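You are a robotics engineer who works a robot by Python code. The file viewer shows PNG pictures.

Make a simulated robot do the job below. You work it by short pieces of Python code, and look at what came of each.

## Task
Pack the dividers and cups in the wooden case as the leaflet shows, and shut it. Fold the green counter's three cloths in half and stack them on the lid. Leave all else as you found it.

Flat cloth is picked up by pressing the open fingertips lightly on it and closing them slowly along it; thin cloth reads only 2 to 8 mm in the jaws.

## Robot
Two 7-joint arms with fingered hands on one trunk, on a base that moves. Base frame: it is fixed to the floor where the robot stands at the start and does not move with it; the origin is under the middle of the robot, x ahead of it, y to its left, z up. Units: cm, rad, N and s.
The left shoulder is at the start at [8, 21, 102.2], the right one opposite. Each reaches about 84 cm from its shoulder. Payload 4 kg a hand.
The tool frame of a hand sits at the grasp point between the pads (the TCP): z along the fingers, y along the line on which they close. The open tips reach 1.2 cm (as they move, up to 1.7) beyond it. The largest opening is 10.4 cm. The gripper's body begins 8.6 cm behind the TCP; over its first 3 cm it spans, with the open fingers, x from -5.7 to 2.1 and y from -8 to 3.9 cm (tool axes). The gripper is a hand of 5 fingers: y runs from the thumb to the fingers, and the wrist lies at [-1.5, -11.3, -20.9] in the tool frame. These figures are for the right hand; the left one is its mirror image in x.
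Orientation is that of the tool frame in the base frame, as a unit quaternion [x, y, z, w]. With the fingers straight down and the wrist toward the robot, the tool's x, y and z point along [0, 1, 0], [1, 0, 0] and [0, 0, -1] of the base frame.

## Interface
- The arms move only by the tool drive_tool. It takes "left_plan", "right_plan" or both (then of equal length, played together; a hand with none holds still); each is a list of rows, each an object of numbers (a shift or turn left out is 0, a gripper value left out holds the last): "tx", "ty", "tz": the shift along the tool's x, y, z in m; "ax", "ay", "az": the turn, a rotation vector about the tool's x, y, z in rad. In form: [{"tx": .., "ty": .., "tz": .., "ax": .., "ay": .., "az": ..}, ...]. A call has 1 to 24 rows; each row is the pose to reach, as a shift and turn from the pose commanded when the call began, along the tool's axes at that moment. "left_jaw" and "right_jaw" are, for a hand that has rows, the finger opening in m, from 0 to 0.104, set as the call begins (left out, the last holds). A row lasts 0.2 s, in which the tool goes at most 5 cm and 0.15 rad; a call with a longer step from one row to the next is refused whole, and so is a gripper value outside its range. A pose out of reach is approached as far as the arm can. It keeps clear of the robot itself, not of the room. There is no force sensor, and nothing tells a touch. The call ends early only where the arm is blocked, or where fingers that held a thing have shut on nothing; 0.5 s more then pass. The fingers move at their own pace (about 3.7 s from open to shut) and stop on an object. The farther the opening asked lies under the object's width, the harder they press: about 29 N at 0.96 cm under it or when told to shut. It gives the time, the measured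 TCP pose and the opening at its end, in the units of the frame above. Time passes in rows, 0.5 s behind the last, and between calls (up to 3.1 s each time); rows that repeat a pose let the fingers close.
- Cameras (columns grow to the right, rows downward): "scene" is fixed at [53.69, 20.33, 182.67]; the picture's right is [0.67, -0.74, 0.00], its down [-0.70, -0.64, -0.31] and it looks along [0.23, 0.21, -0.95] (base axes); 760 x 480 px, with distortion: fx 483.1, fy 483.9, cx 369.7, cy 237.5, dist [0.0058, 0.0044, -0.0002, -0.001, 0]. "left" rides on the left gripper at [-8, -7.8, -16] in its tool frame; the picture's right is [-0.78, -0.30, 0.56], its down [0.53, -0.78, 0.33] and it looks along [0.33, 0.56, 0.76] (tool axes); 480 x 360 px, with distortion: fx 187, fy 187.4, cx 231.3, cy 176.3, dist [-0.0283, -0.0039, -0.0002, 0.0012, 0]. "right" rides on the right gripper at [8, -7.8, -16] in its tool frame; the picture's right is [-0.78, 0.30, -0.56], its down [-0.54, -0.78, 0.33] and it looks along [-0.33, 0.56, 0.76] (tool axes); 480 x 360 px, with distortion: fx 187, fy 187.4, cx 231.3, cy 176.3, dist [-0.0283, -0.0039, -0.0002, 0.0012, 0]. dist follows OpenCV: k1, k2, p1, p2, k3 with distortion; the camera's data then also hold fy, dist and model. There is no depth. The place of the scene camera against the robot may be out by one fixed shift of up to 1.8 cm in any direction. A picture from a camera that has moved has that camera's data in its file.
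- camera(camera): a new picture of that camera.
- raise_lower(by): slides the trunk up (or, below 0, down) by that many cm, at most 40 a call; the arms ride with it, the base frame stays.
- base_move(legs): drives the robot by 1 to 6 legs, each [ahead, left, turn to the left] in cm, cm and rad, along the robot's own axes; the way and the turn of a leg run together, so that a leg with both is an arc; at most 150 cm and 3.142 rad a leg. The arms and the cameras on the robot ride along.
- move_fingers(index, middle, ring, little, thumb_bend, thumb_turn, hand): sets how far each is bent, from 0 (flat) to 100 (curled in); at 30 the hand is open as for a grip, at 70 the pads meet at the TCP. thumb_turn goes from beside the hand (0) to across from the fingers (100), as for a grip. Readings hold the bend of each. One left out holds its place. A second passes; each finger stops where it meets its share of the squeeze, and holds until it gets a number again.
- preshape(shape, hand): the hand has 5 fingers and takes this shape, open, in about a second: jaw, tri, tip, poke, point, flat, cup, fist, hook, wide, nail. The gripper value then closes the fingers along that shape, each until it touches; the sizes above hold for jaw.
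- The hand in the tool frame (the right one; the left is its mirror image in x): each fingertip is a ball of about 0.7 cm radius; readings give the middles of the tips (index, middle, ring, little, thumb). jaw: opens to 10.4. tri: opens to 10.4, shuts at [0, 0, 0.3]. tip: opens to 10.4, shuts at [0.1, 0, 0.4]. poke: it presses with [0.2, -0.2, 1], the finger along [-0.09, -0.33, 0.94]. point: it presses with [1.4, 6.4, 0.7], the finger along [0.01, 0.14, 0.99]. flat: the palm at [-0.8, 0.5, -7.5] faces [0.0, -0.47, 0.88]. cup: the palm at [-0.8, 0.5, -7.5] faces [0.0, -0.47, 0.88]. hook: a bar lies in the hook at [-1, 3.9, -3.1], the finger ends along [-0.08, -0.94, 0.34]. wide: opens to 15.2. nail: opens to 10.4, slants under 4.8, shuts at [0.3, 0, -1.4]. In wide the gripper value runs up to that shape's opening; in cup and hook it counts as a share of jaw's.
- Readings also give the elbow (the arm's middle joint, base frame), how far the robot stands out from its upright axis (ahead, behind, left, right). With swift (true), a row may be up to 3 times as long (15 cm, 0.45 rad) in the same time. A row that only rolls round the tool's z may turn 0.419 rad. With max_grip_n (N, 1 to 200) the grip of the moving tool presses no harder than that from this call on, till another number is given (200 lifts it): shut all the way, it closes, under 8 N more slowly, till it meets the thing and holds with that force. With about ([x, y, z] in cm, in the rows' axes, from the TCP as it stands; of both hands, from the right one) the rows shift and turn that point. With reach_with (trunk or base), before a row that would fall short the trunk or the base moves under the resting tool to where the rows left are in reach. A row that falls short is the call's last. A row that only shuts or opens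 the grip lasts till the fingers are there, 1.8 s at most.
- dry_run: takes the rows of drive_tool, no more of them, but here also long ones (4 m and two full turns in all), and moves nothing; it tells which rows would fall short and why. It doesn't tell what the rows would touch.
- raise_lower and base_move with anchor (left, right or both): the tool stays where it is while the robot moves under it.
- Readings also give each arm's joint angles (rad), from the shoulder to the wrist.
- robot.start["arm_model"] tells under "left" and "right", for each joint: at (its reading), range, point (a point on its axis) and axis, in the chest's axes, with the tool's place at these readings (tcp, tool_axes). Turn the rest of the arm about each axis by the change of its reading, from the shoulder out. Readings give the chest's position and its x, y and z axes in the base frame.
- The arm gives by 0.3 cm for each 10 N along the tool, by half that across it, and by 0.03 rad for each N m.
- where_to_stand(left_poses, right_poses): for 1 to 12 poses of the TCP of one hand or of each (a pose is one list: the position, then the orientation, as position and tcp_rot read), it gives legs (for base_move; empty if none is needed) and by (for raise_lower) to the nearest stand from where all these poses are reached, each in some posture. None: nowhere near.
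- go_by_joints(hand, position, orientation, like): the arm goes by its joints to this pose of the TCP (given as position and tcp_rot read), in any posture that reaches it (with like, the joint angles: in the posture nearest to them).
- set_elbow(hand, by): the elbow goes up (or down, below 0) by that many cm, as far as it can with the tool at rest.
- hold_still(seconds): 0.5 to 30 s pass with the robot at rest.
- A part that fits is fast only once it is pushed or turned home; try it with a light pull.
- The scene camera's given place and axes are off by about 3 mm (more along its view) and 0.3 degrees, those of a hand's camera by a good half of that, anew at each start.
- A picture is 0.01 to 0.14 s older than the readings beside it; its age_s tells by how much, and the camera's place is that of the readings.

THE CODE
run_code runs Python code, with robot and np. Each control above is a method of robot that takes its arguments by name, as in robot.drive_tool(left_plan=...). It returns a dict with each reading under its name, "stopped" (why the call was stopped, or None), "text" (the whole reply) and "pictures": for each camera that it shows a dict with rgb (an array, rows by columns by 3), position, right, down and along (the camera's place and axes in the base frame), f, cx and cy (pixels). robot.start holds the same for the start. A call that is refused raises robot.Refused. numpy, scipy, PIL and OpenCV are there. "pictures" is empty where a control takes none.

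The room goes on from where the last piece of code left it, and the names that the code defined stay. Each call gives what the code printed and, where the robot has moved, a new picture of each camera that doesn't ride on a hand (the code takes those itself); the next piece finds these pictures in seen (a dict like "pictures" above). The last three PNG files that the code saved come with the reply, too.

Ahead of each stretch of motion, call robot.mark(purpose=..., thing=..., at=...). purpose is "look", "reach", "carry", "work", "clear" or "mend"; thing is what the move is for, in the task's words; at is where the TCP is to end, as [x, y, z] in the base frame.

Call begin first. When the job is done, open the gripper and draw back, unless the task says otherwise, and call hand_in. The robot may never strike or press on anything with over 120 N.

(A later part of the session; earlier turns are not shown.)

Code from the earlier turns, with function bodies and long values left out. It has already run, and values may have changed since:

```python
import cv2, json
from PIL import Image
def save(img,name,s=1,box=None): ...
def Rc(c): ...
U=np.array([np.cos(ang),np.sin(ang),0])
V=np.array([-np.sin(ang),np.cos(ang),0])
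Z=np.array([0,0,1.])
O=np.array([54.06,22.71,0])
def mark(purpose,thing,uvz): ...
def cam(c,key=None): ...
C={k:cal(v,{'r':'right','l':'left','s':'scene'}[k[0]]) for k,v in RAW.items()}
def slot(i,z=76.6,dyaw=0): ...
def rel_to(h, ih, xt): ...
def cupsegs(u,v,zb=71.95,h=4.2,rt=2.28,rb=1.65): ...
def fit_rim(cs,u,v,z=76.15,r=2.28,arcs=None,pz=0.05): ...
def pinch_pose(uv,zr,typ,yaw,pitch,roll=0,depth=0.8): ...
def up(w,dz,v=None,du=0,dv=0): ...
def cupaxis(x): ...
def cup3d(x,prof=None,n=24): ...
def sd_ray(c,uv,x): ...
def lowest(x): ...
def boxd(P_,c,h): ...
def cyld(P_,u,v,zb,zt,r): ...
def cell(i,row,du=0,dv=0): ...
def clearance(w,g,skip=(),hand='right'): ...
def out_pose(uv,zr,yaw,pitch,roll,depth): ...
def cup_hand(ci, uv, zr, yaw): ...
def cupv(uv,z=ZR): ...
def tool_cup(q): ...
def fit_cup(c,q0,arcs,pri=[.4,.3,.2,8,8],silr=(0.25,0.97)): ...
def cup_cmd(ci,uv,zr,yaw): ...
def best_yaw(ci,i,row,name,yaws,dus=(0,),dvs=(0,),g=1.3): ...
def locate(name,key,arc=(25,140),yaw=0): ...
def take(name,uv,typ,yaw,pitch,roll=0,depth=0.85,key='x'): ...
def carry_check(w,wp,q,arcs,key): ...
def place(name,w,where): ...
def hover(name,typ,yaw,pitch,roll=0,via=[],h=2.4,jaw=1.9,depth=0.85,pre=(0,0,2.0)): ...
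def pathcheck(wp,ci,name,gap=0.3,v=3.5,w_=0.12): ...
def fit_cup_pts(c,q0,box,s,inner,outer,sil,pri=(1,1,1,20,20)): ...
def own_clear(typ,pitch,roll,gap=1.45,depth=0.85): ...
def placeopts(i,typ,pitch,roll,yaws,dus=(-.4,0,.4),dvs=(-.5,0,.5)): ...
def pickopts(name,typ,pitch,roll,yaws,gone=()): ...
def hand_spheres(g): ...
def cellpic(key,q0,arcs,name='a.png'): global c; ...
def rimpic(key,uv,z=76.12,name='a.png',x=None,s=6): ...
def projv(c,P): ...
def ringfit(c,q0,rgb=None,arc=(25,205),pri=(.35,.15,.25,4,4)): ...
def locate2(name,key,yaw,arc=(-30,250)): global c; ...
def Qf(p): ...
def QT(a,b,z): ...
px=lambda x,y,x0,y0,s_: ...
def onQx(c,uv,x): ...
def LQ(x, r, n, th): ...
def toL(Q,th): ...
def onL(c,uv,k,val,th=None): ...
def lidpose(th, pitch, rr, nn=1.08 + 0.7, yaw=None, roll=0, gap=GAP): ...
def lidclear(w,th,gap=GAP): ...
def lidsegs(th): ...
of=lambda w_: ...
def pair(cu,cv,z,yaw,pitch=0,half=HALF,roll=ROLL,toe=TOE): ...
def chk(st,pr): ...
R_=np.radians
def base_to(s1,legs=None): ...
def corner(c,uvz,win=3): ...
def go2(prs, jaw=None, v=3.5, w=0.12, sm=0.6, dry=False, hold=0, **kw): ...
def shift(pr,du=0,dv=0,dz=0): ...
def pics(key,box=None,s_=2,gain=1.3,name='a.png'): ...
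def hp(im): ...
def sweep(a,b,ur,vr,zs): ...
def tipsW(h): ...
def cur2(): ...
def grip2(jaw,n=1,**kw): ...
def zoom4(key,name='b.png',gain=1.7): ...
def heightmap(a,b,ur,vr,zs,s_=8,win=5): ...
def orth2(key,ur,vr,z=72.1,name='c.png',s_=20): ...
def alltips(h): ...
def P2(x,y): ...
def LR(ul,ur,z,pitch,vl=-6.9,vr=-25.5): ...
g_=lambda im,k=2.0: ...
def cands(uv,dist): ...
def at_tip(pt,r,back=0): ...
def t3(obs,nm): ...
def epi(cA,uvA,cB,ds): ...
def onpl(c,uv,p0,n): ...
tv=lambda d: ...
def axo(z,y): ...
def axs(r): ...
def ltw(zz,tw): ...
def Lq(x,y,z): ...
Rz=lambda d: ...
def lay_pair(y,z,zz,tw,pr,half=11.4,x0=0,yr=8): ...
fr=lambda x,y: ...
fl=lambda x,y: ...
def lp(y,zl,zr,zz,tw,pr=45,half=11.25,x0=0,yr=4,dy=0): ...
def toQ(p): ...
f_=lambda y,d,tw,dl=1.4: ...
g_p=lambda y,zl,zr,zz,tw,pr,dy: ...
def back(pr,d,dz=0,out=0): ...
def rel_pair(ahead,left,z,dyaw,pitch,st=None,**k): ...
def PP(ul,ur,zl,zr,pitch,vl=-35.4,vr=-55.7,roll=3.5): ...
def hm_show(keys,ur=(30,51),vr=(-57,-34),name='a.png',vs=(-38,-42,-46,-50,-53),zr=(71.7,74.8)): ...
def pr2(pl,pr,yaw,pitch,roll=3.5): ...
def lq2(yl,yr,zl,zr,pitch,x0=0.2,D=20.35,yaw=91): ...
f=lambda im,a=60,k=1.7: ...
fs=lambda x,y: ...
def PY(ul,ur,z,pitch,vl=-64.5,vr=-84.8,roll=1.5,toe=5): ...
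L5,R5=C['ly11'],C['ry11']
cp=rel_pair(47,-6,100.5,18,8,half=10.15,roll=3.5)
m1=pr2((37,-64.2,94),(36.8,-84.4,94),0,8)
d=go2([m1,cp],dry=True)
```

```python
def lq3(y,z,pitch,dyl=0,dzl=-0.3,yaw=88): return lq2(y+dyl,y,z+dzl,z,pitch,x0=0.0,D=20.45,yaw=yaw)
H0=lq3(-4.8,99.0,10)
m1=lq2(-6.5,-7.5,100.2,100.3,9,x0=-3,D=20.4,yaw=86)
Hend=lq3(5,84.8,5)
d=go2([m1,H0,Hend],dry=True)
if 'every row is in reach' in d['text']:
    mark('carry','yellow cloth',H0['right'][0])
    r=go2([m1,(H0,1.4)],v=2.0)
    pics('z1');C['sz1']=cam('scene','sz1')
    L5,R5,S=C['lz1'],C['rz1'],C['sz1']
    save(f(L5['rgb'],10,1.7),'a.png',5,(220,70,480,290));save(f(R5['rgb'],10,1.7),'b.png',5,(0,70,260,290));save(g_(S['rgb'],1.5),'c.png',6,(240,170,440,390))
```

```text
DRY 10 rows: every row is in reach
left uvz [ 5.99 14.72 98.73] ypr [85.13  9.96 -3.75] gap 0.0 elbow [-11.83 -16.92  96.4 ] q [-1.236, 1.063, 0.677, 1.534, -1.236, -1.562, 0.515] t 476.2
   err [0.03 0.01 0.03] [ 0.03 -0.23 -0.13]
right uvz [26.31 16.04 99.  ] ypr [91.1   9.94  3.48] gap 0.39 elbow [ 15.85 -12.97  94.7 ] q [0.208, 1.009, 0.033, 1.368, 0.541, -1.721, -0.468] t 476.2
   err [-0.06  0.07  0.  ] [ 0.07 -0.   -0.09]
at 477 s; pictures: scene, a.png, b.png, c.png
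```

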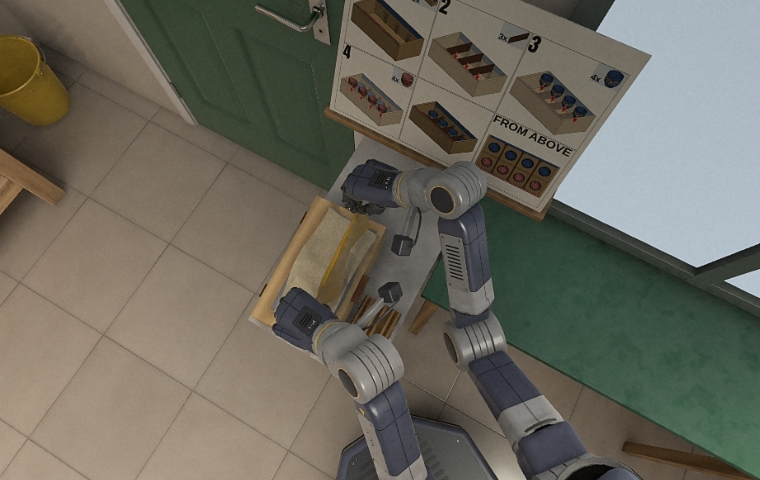

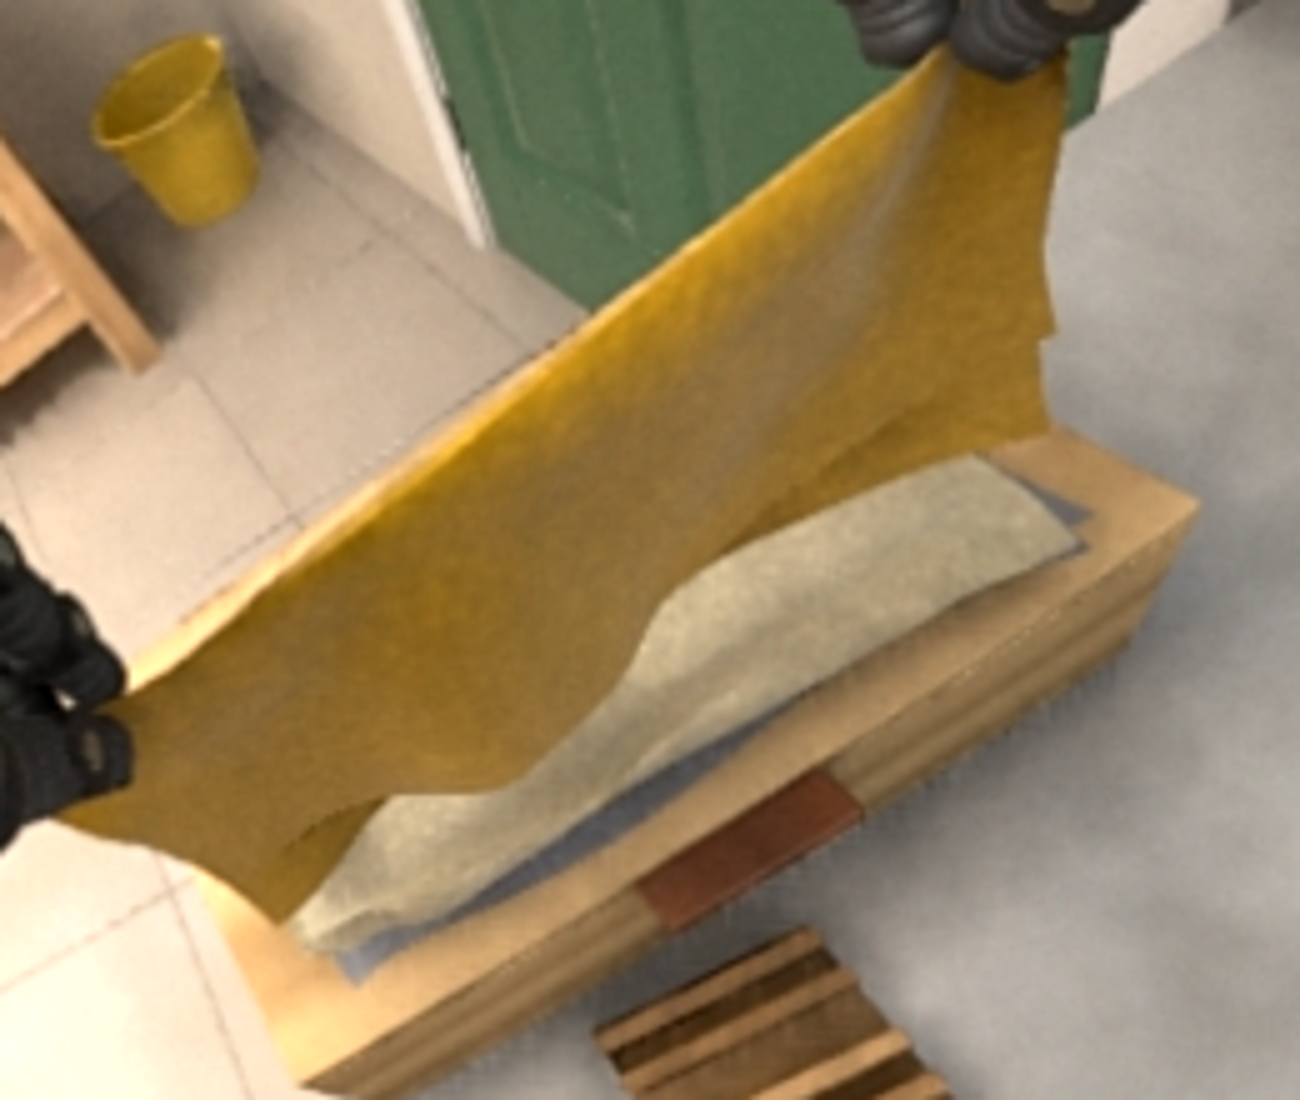

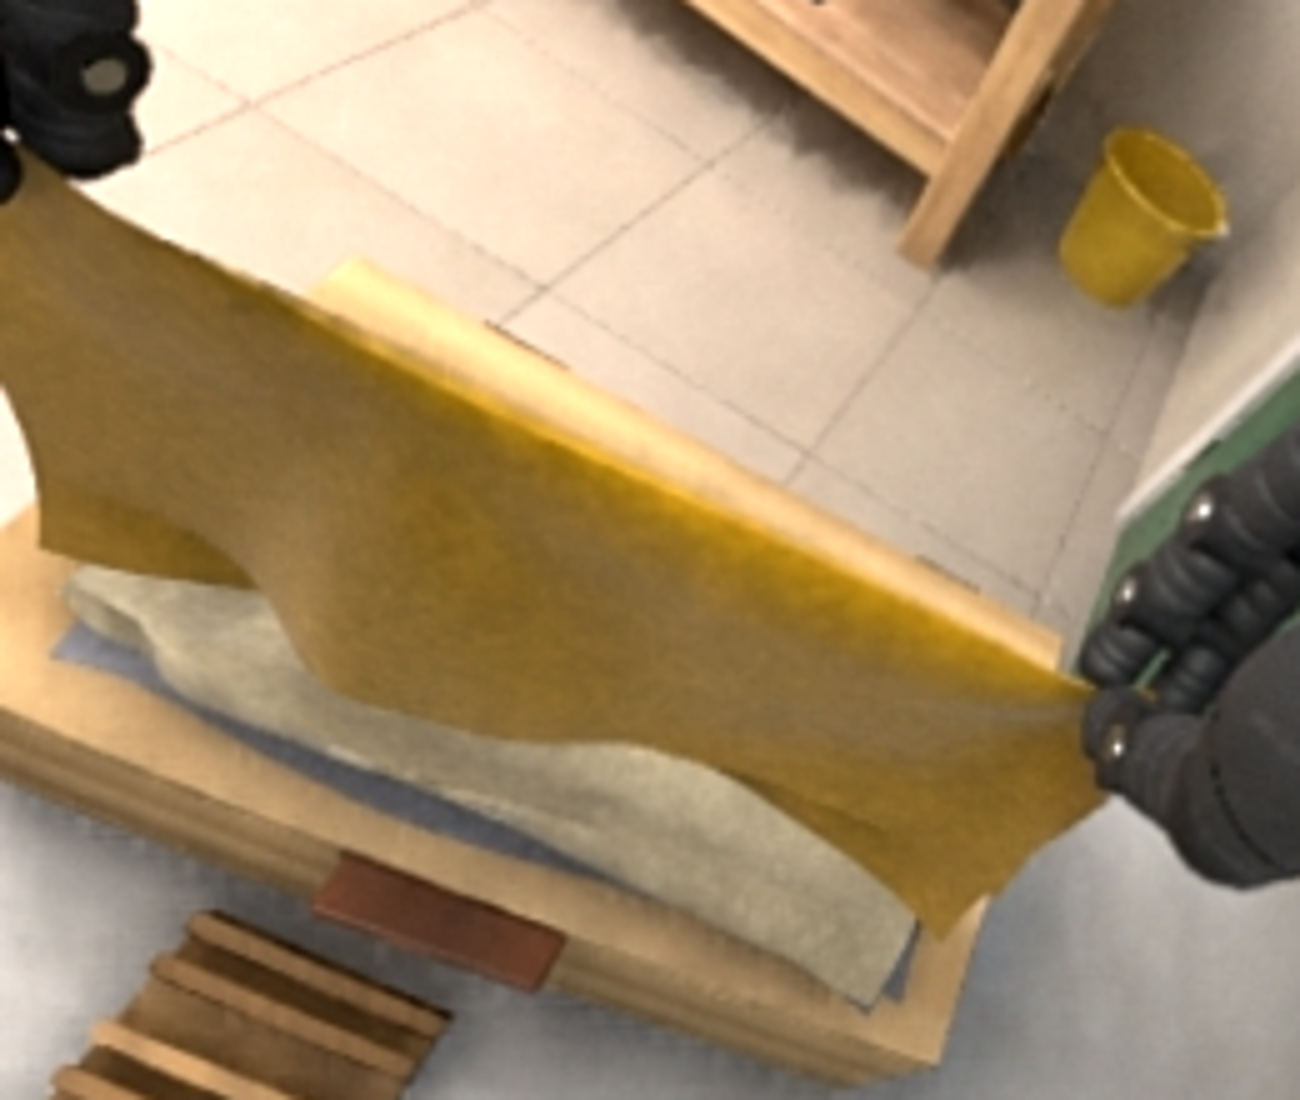

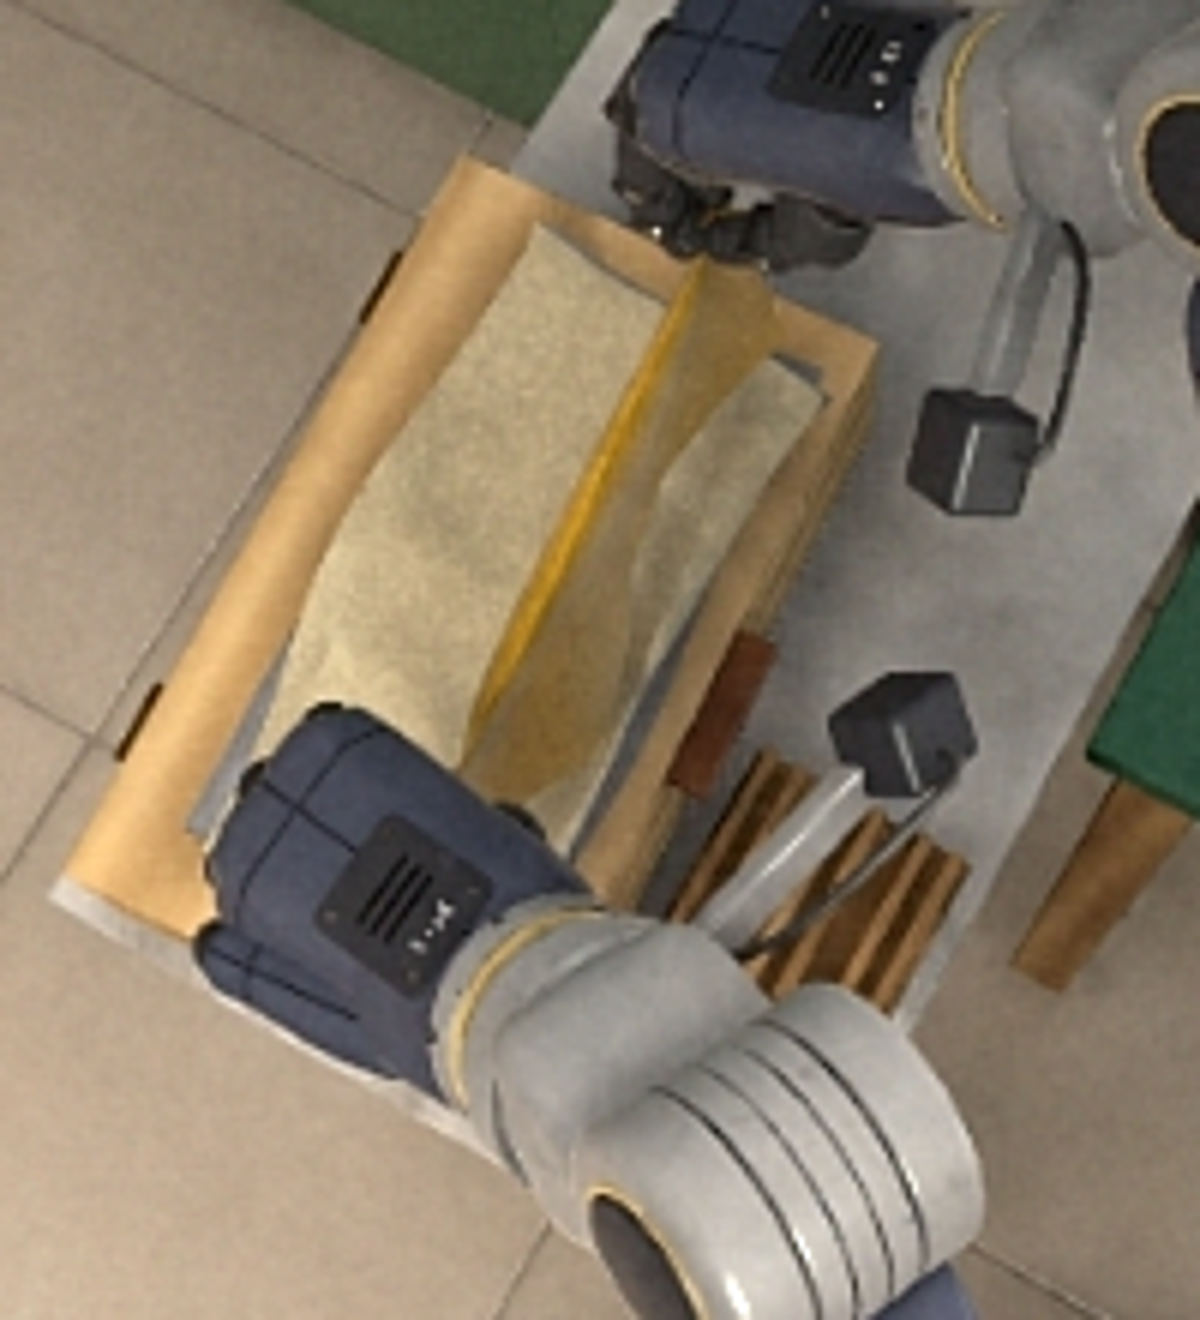

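```python
fl=lambda x,y:px(x,y,220,70,5);fr=lambda x,y:px(x,y,0,70,5);fs=lambda x,y:px(x,y,240,170,6)
for nm,ob in [('FL',[(L5,fl(280,925)),(R5,fr(40,547))]),('FR',[(L5,fl(1052,432)),(R5,fr(940,940)),(S,fs(786,340))]),('NR',[(L5,fl(1055,333)),(R5,fr(1000,897))]),('NL',[(L5,fl(235,885)),(R5,fr(38,490))]),('belly',[(L5,fl(505,790)),(R5,fr(335,690)),(S,fs(580,775))]),('tuck',[(L5,fl(370,910)),(R5,fr(125,615))]),('beigeR',[(L5,fl(1080,543)),(R5,fr(868,1003))])]:
    p=t3(ob,nm);print('    ',toQ(p))
```

```text
FL [ 4.47 13.48 85.51] [[0.6, 0.7], [0.5, -1.0]] d 25.8
     [-11.79  -5.94  85.51]
FR [28.68 14.76 84.87] [[-1.0, 0.1], [0.0, -0.2], [0.6, -0.1]] d 14.4
     [12.46 -6.15 84.87]
NR [28.83 15.34 88.35] [[-0.2, -0.1], [-0.0, 0.2]] d 11.0
     [12.64 -5.58 88.35]
NL [ 4.4  14.13 87.54] [[1.8, 1.8], [1.2, -2.9]] d 24.8
     [-11.82  -5.28  87.54]
belly [11.74 13.31 86.31] [[-1.2, 2.2], [0.3, 0.0], [0.1, -1.5]] d 19.5
     [-4.55 -6.55 86.31]
tuck [ 7.02 12.78 85.64] [[-0.4, -0.4], [-0.4, 0.7]] d 23.7
     [-9.28 -6.79 85.64]
beigeR [27.99 12.82 82.5 ] [[-0.6, -0.3], [-0.1, 0.6]] d 16.9
     [11.64 -8.04 82.5 ]
at 477 s; pictures: none, as the robot has not moved
```

```python
Lq3,Rq3=C['lq3'],C['rq3']
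for nm,a,b in [('upper lip',(365,1003),(168,535)),('lower lip',(362,1042),(115,555)),('crest end',(440,930),(305,592)),('farL',(75,797),(347,132)),('grey NL',(443,1065),(130,662))]:
    p=t3([(Lq3,px(*a,260,55,7)),(Rq3,px(*b,95,115,9))],nm);print('    ',toQ(p))
hm_show(['q3'],ur=(3,22),vr=(11,27),vs=(13.5,15,17,20,23),zr=(81.5,85.5))
```

```text
upper lip [ 4.59 13.52 83.41] [[-0.3, -0.4], [-0.3, 0.4]] d 26.8
     [-11.66  -5.9   83.41]
lower lip [ 4.04 13.22 82.84] [[-0.2, -0.3], [-0.3, 0.3]] d 27.7
     [-12.23  -6.17  82.84]
crest end [ 6.66 13.56 83.41] [[0.1, 0.2], [0.1, -0.2]] d 25.2
     [-9.6  -5.99 83.41]
farL [ 3.64 22.79 83.65] [[0.1, 0.1], [0.1, -0.1]] d 28.2
     [-12.04   3.41  83.65]
grey NL [ 4.88 12.09 82.07] [[-0.1, -0.1], [-0.1, 0.1]] d 27.6
     [-11.47  -7.34  82.07]
at 477 s; pictures: a.png
```

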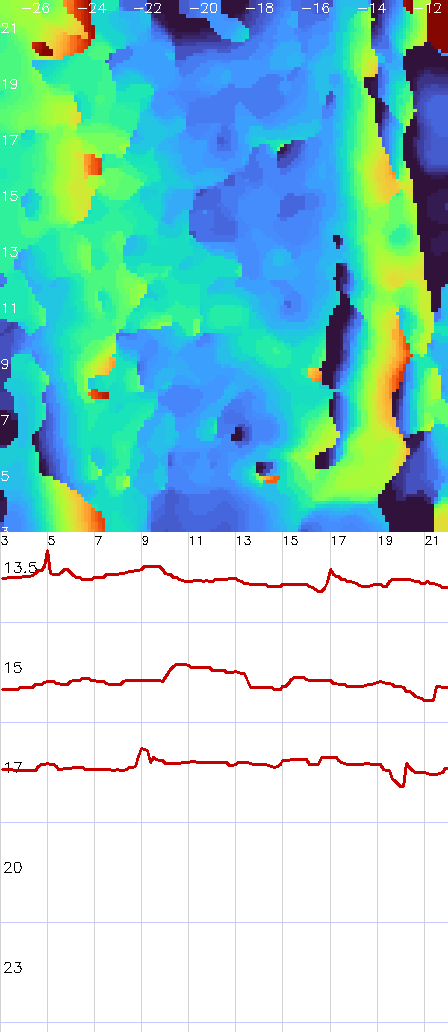

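```python
wp=[(lq3(-4.7,97.5,10),0.7),(lq3(-2.3,96.2,10),0.7),(lq3(-4.9,95.8,10),0.7),(lq3(-4.7,94.2,10),0.5)]
mark('carry','yellow cloth',wp[-1][0]['right'][0])
r=go2(wp)
def look(k):
    global L5,R5,S
    pics(k);C['s'+k]=cam('scene','s'+k);L5,R5,S=C['l'+k],C['r'+k],C['s'+k]
    save(f(L5['rgb'],10,1.7),'a.png',5,(220,70,480,290));save(f(R5['rgb'],10,1.7),'b.png',5,(0,70,260,290));save(g_(S['rgb'],1.5),'c.png',6,(240,170,440,390))
look('z2')
```

```text
left uvz [ 5.97 14.83 93.87] ypr [85.13  9.96 -3.75] gap 0.0 elbow [-14.09 -17.3   93.6 ] q [-1.264, 0.944, 0.73, 1.548, -1.182, -1.492, 0.588] t 480.4
   err [ 0.02  0.02 -0.03] [ 0.03 -0.23 -0.13]
right uvz [26.27 16.14 94.16] ypr [91.1   9.94  3.48] gap 0.39 elbow [ 14.32 -14.65  92.  ] q [0.208, 0.89, 0.031, 1.381, 0.538, -1.63, -0.52] t 480.4
   err [-0.1   0.07 -0.04] [ 0.07 -0.   -0.09]
at 480 s; pictures: scene, a.png, b.png, c.png
```

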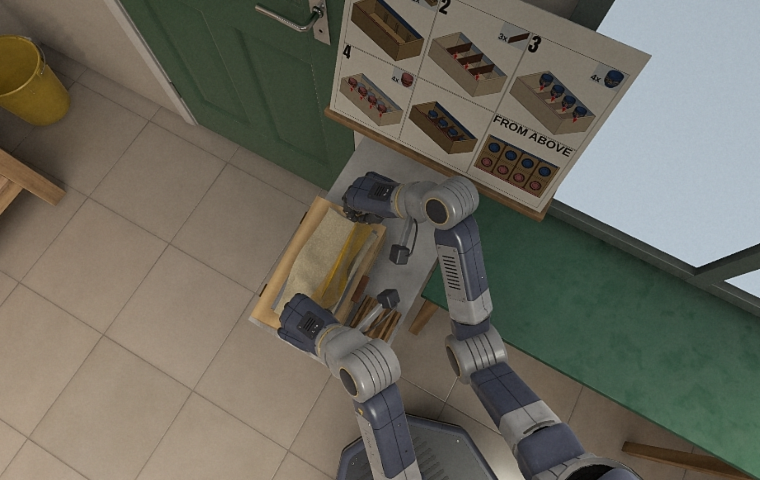

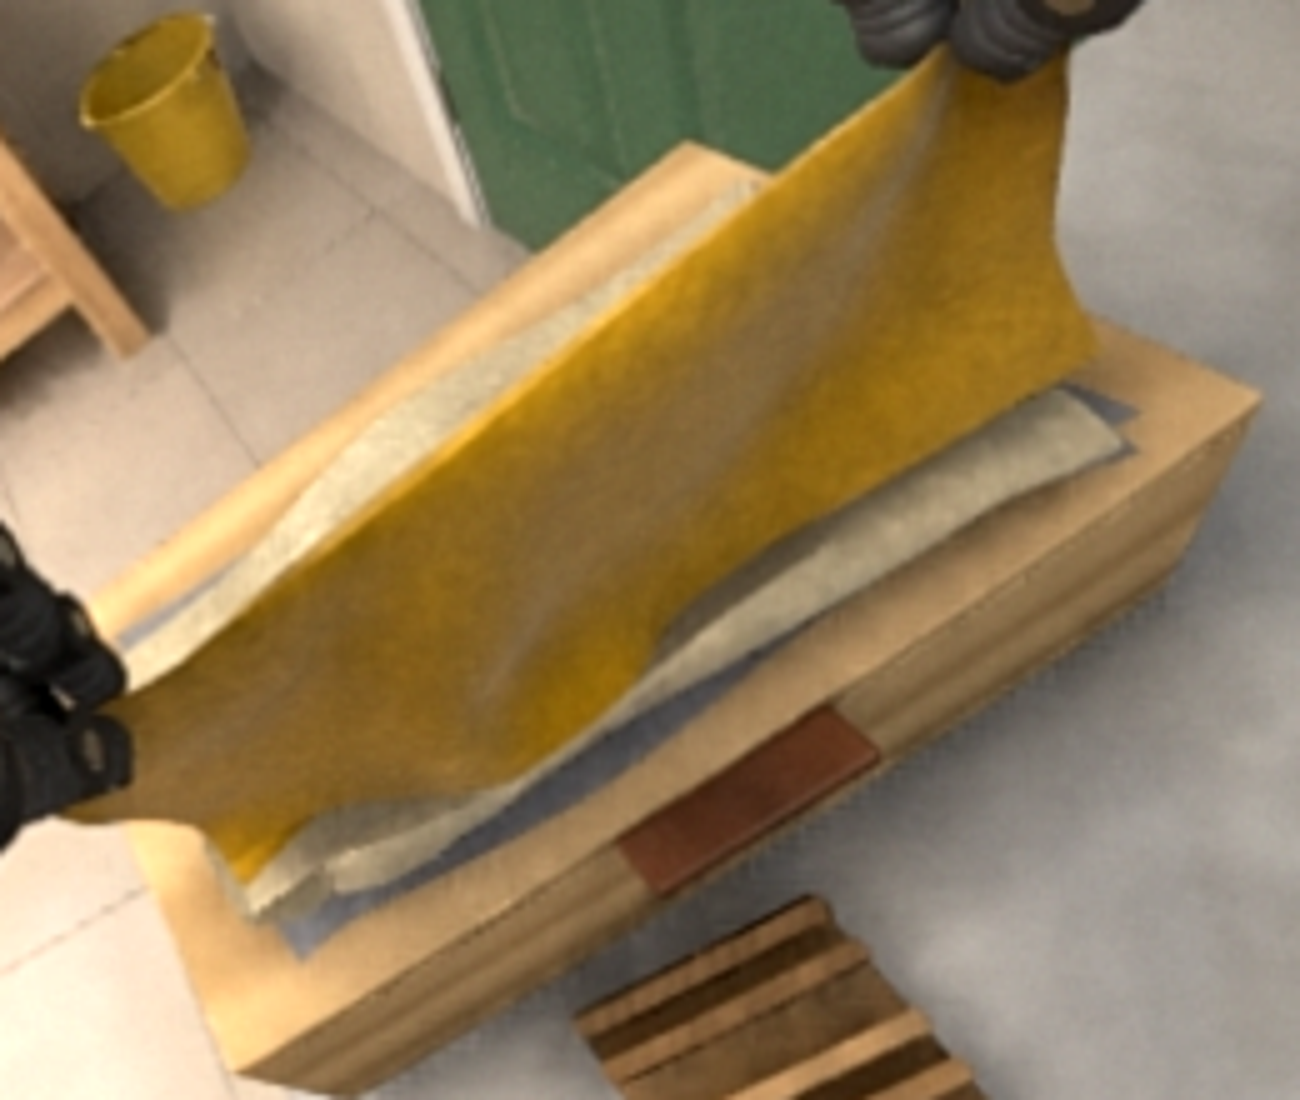

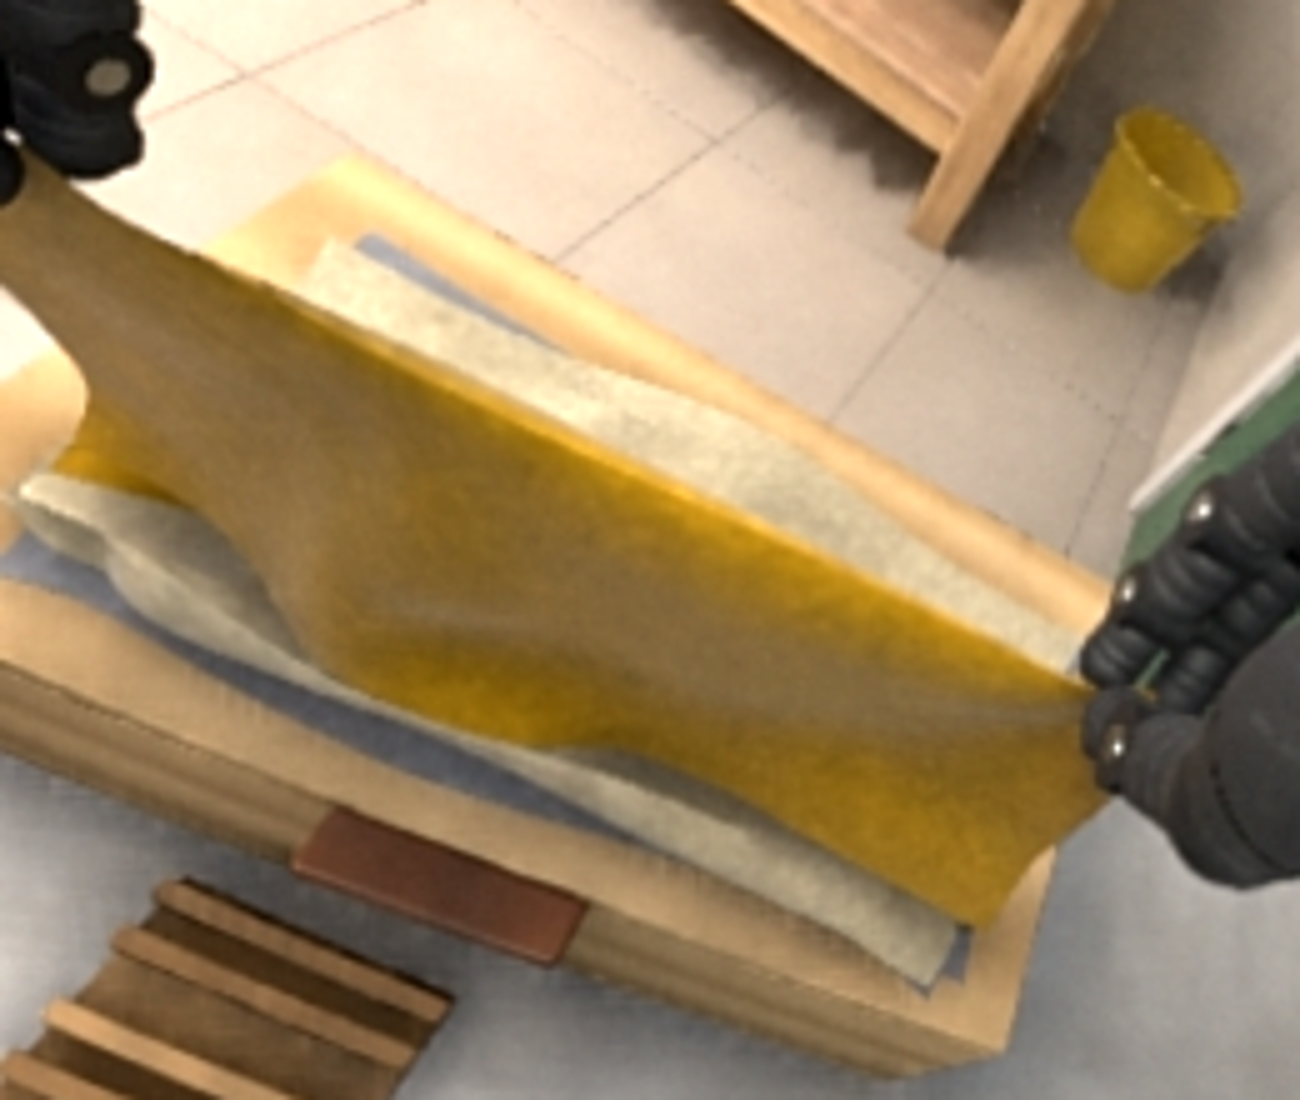

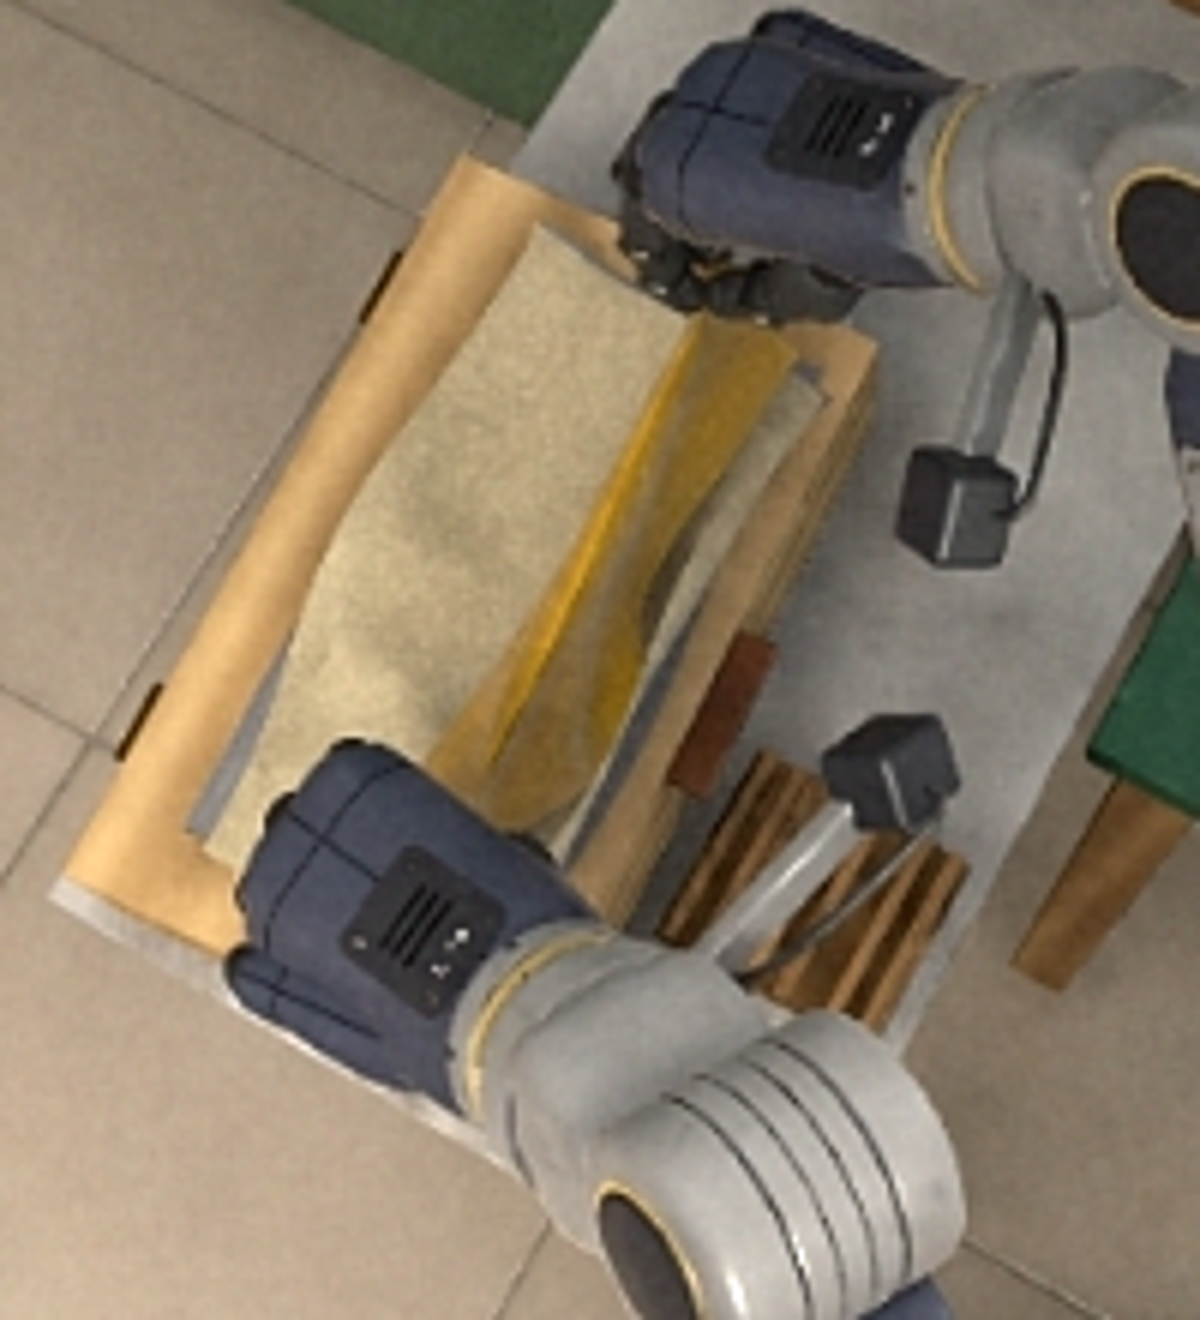

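```python
wp=[(lq3(-2.7,92.6,9),0.7),(lq3(0.9,89.1,6),1.0),(lq3(3.3,86.6,3),0.9),(lq3(4.2,85.4,2,dzl=-0.1),0.6)]
mark('carry','yellow cloth',wp[-1][0]['right'][0])
r=go2(wp)
look('z3')
```

```text
left uvz [ 5.4  23.76 85.33] ypr [85.07  2.25 -3.73] gap 0.0 elbow [-13.24 -11.64  93.6 ] q [-1.016, 0.941, 0.86, 1.314, -1.0, -1.307, 0.525] t 484.2
   err [-0.    0.06  0.03] [-0.25 -0.23 -0.06]
right uvz [25.69 25.05 85.4 ] ypr [91.06  1.83  3.47] gap 0.39 elbow [ 13.85 -11.04  95.1 ] q [0.089, 1.026, -0.04, 0.852, 0.436, -1.323, -0.538] t 484.2
   err [-0.12  0.09  0.  ] [ 0.17 -0.03 -0.05]
at 484 s; pictures: scene, a.png, b.png, c.png
```

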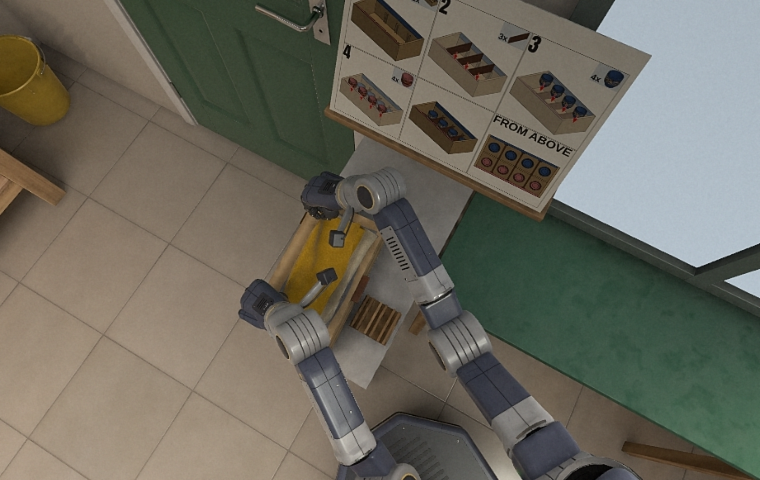

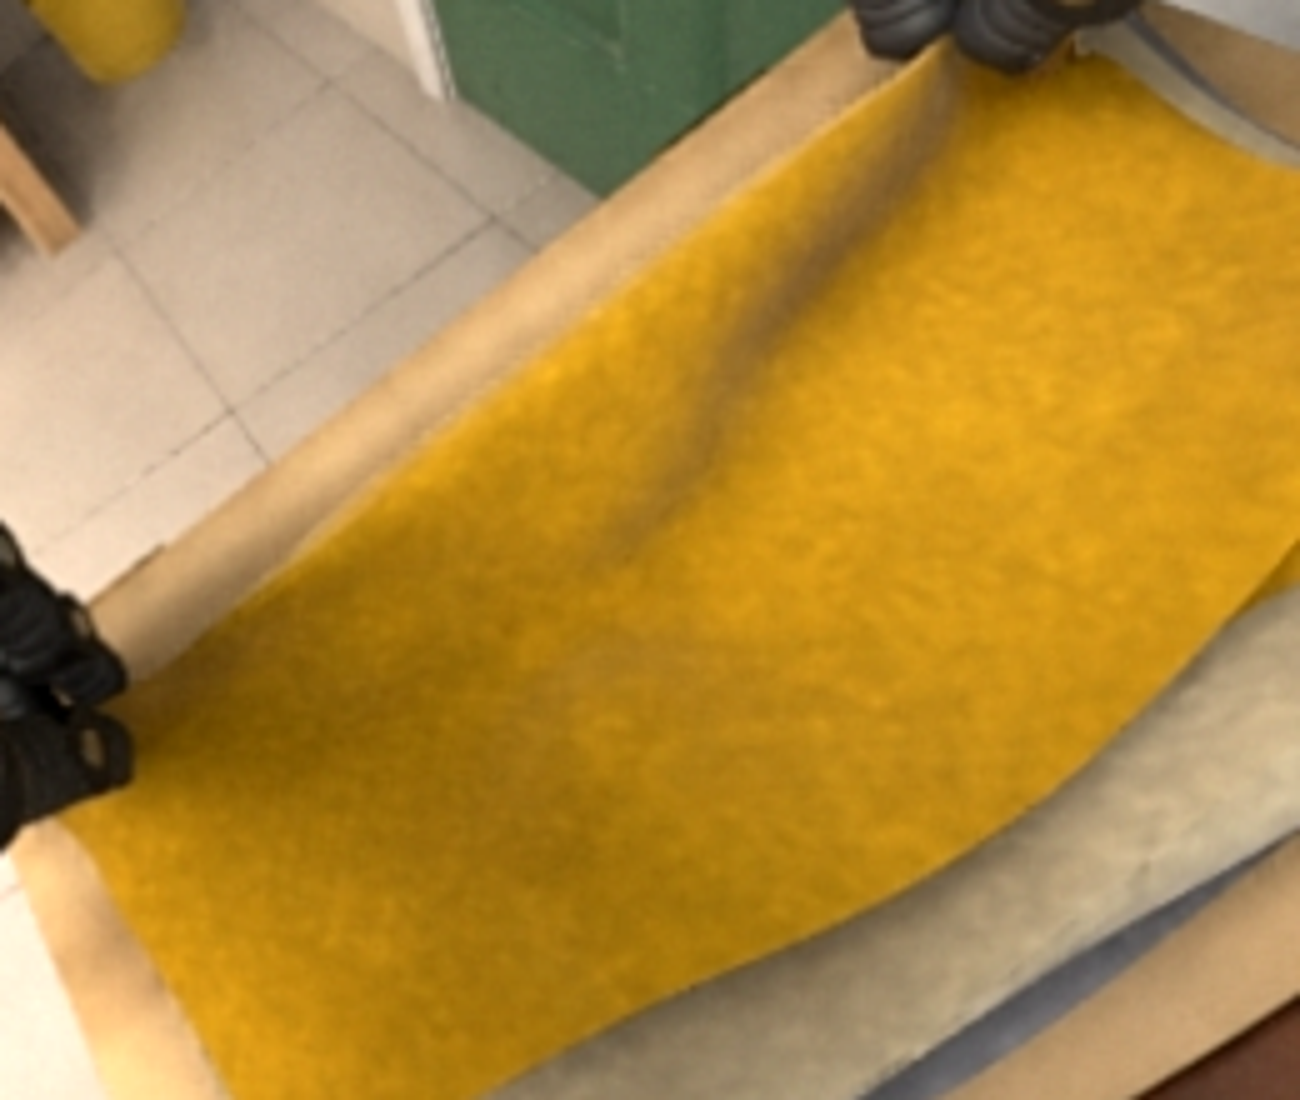

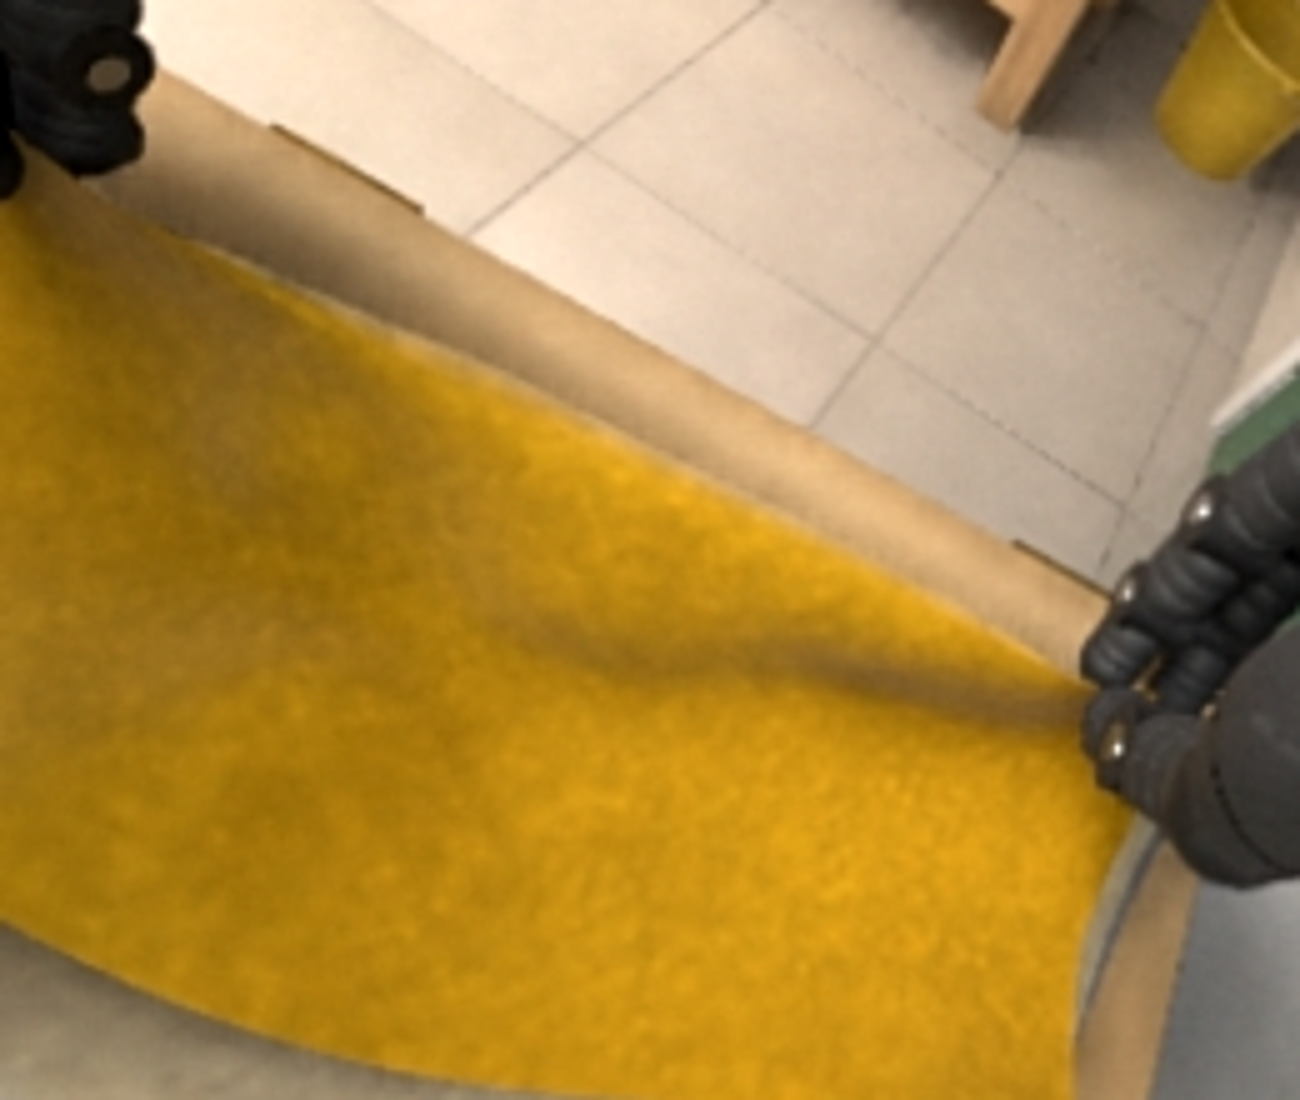

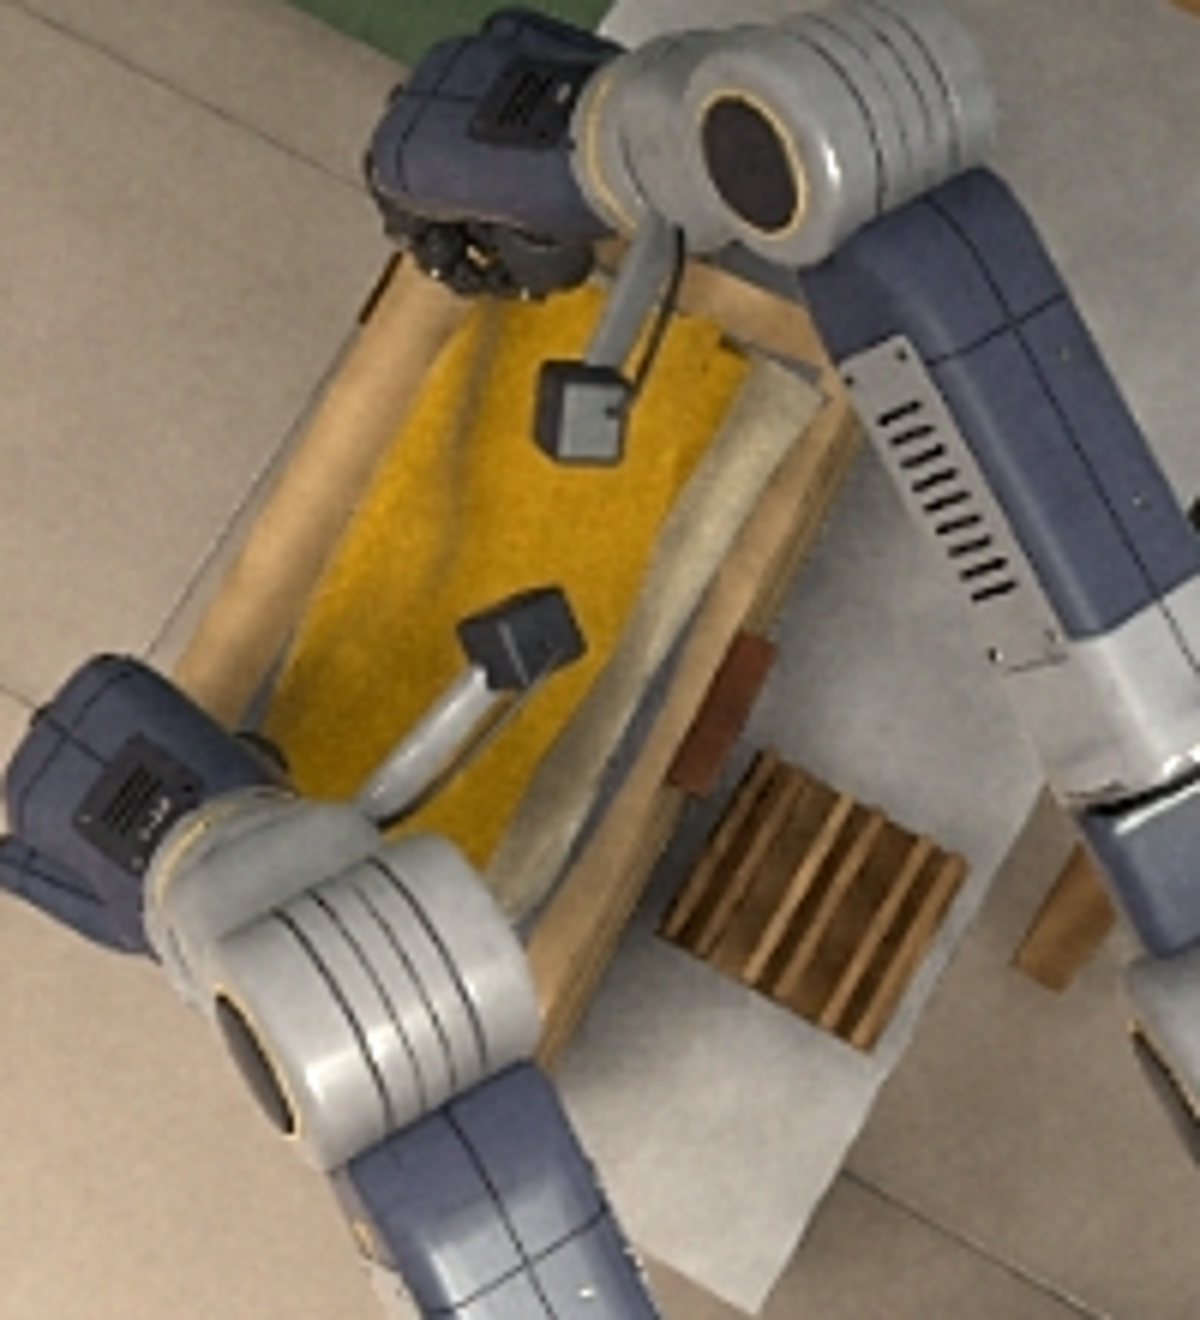

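```python
def orthQ(c,z,s=32,xr=(-16,16),yr=(-10,10)):
    xs=np.arange(xr[0],xr[1],1/s);ys=np.arange(yr[1],yr[0],-1/s);xx,yy=np.meshgrid(xs,ys);a=R_(3.54)
    uu=15.87+xx*np.cos(a)-yy*np.sin(a);vv=20.13+xx*np.sin(a)+yy*np.cos(a)
    p=O+uu[...,None]*U+vv[...,None]*V+z*Z
    q=(p-c['position'])@Rc(c).T
    xn=q[...,0]/q[...,2];yn=q[...,1]/q[...,2];r2=xn**2+yn**2
    k1,k2,p1,p2,k3=c['dist'];ff=1+k1*r2+k2*r2**2
    xd=xn*ff+2*p1*xn*yn+p2*(r2+2*xn**2);yd=yn*ff+p1*(r2+2*yn**2)+2*p2*xn*yn
    mx=(xd*c['f']+c['cx']).astype('f4');my=(yd*c['fy']+c['cy']).astype('f4');mx[(q[...,2]<=0)|(r2>3.5)]=-9
    im=g_(cv2.remap(c['rgb'],mx,my,cv2.INTER_CUBIC),1.35).copy();ov=im.copy()
    for x in range(int(xr[0]),int(xr[1]),2):
        X=int((x-xr[0])*s);cv2.line(ov,(X,0),(X,im.shape[0]),(0,255,255),1);cv2.putText(im,str(x),(X+2,12),0,0.45,(255,255,255),1);cv2.putText(ov,str(x),(X+2,12),0,0.45,(255,255,255),1)
    for y in range(int(yr[0]),int(yr[1]),2):
        Y=int((yr[1]-y)*s);cv2.line(ov,(0,Y),(im.shape[1],Y),(0,255,255),1);cv2.putText(im,str(y),(2,Y-2),0,0.45,(255,255,255),1);cv2.putText(ov,str(y),(2,Y-2),0,0.45,(255,255,255),1)
    return cv2.addWeighted(im,0.85,ov,0.15,0)
Image.fromarray(np.vstack([orthQ(L5,83.2),orthQ(R5,83.2)])).save('a.png')
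pics('z3')
Image.open('a.png').save('b.png')
Image.fromarray(np.vstack([orthQ(L5,83.2),orthQ(R5,83.2)])).save('a.png')
```

```text
at 484 s; pictures: b.png, a.png
```

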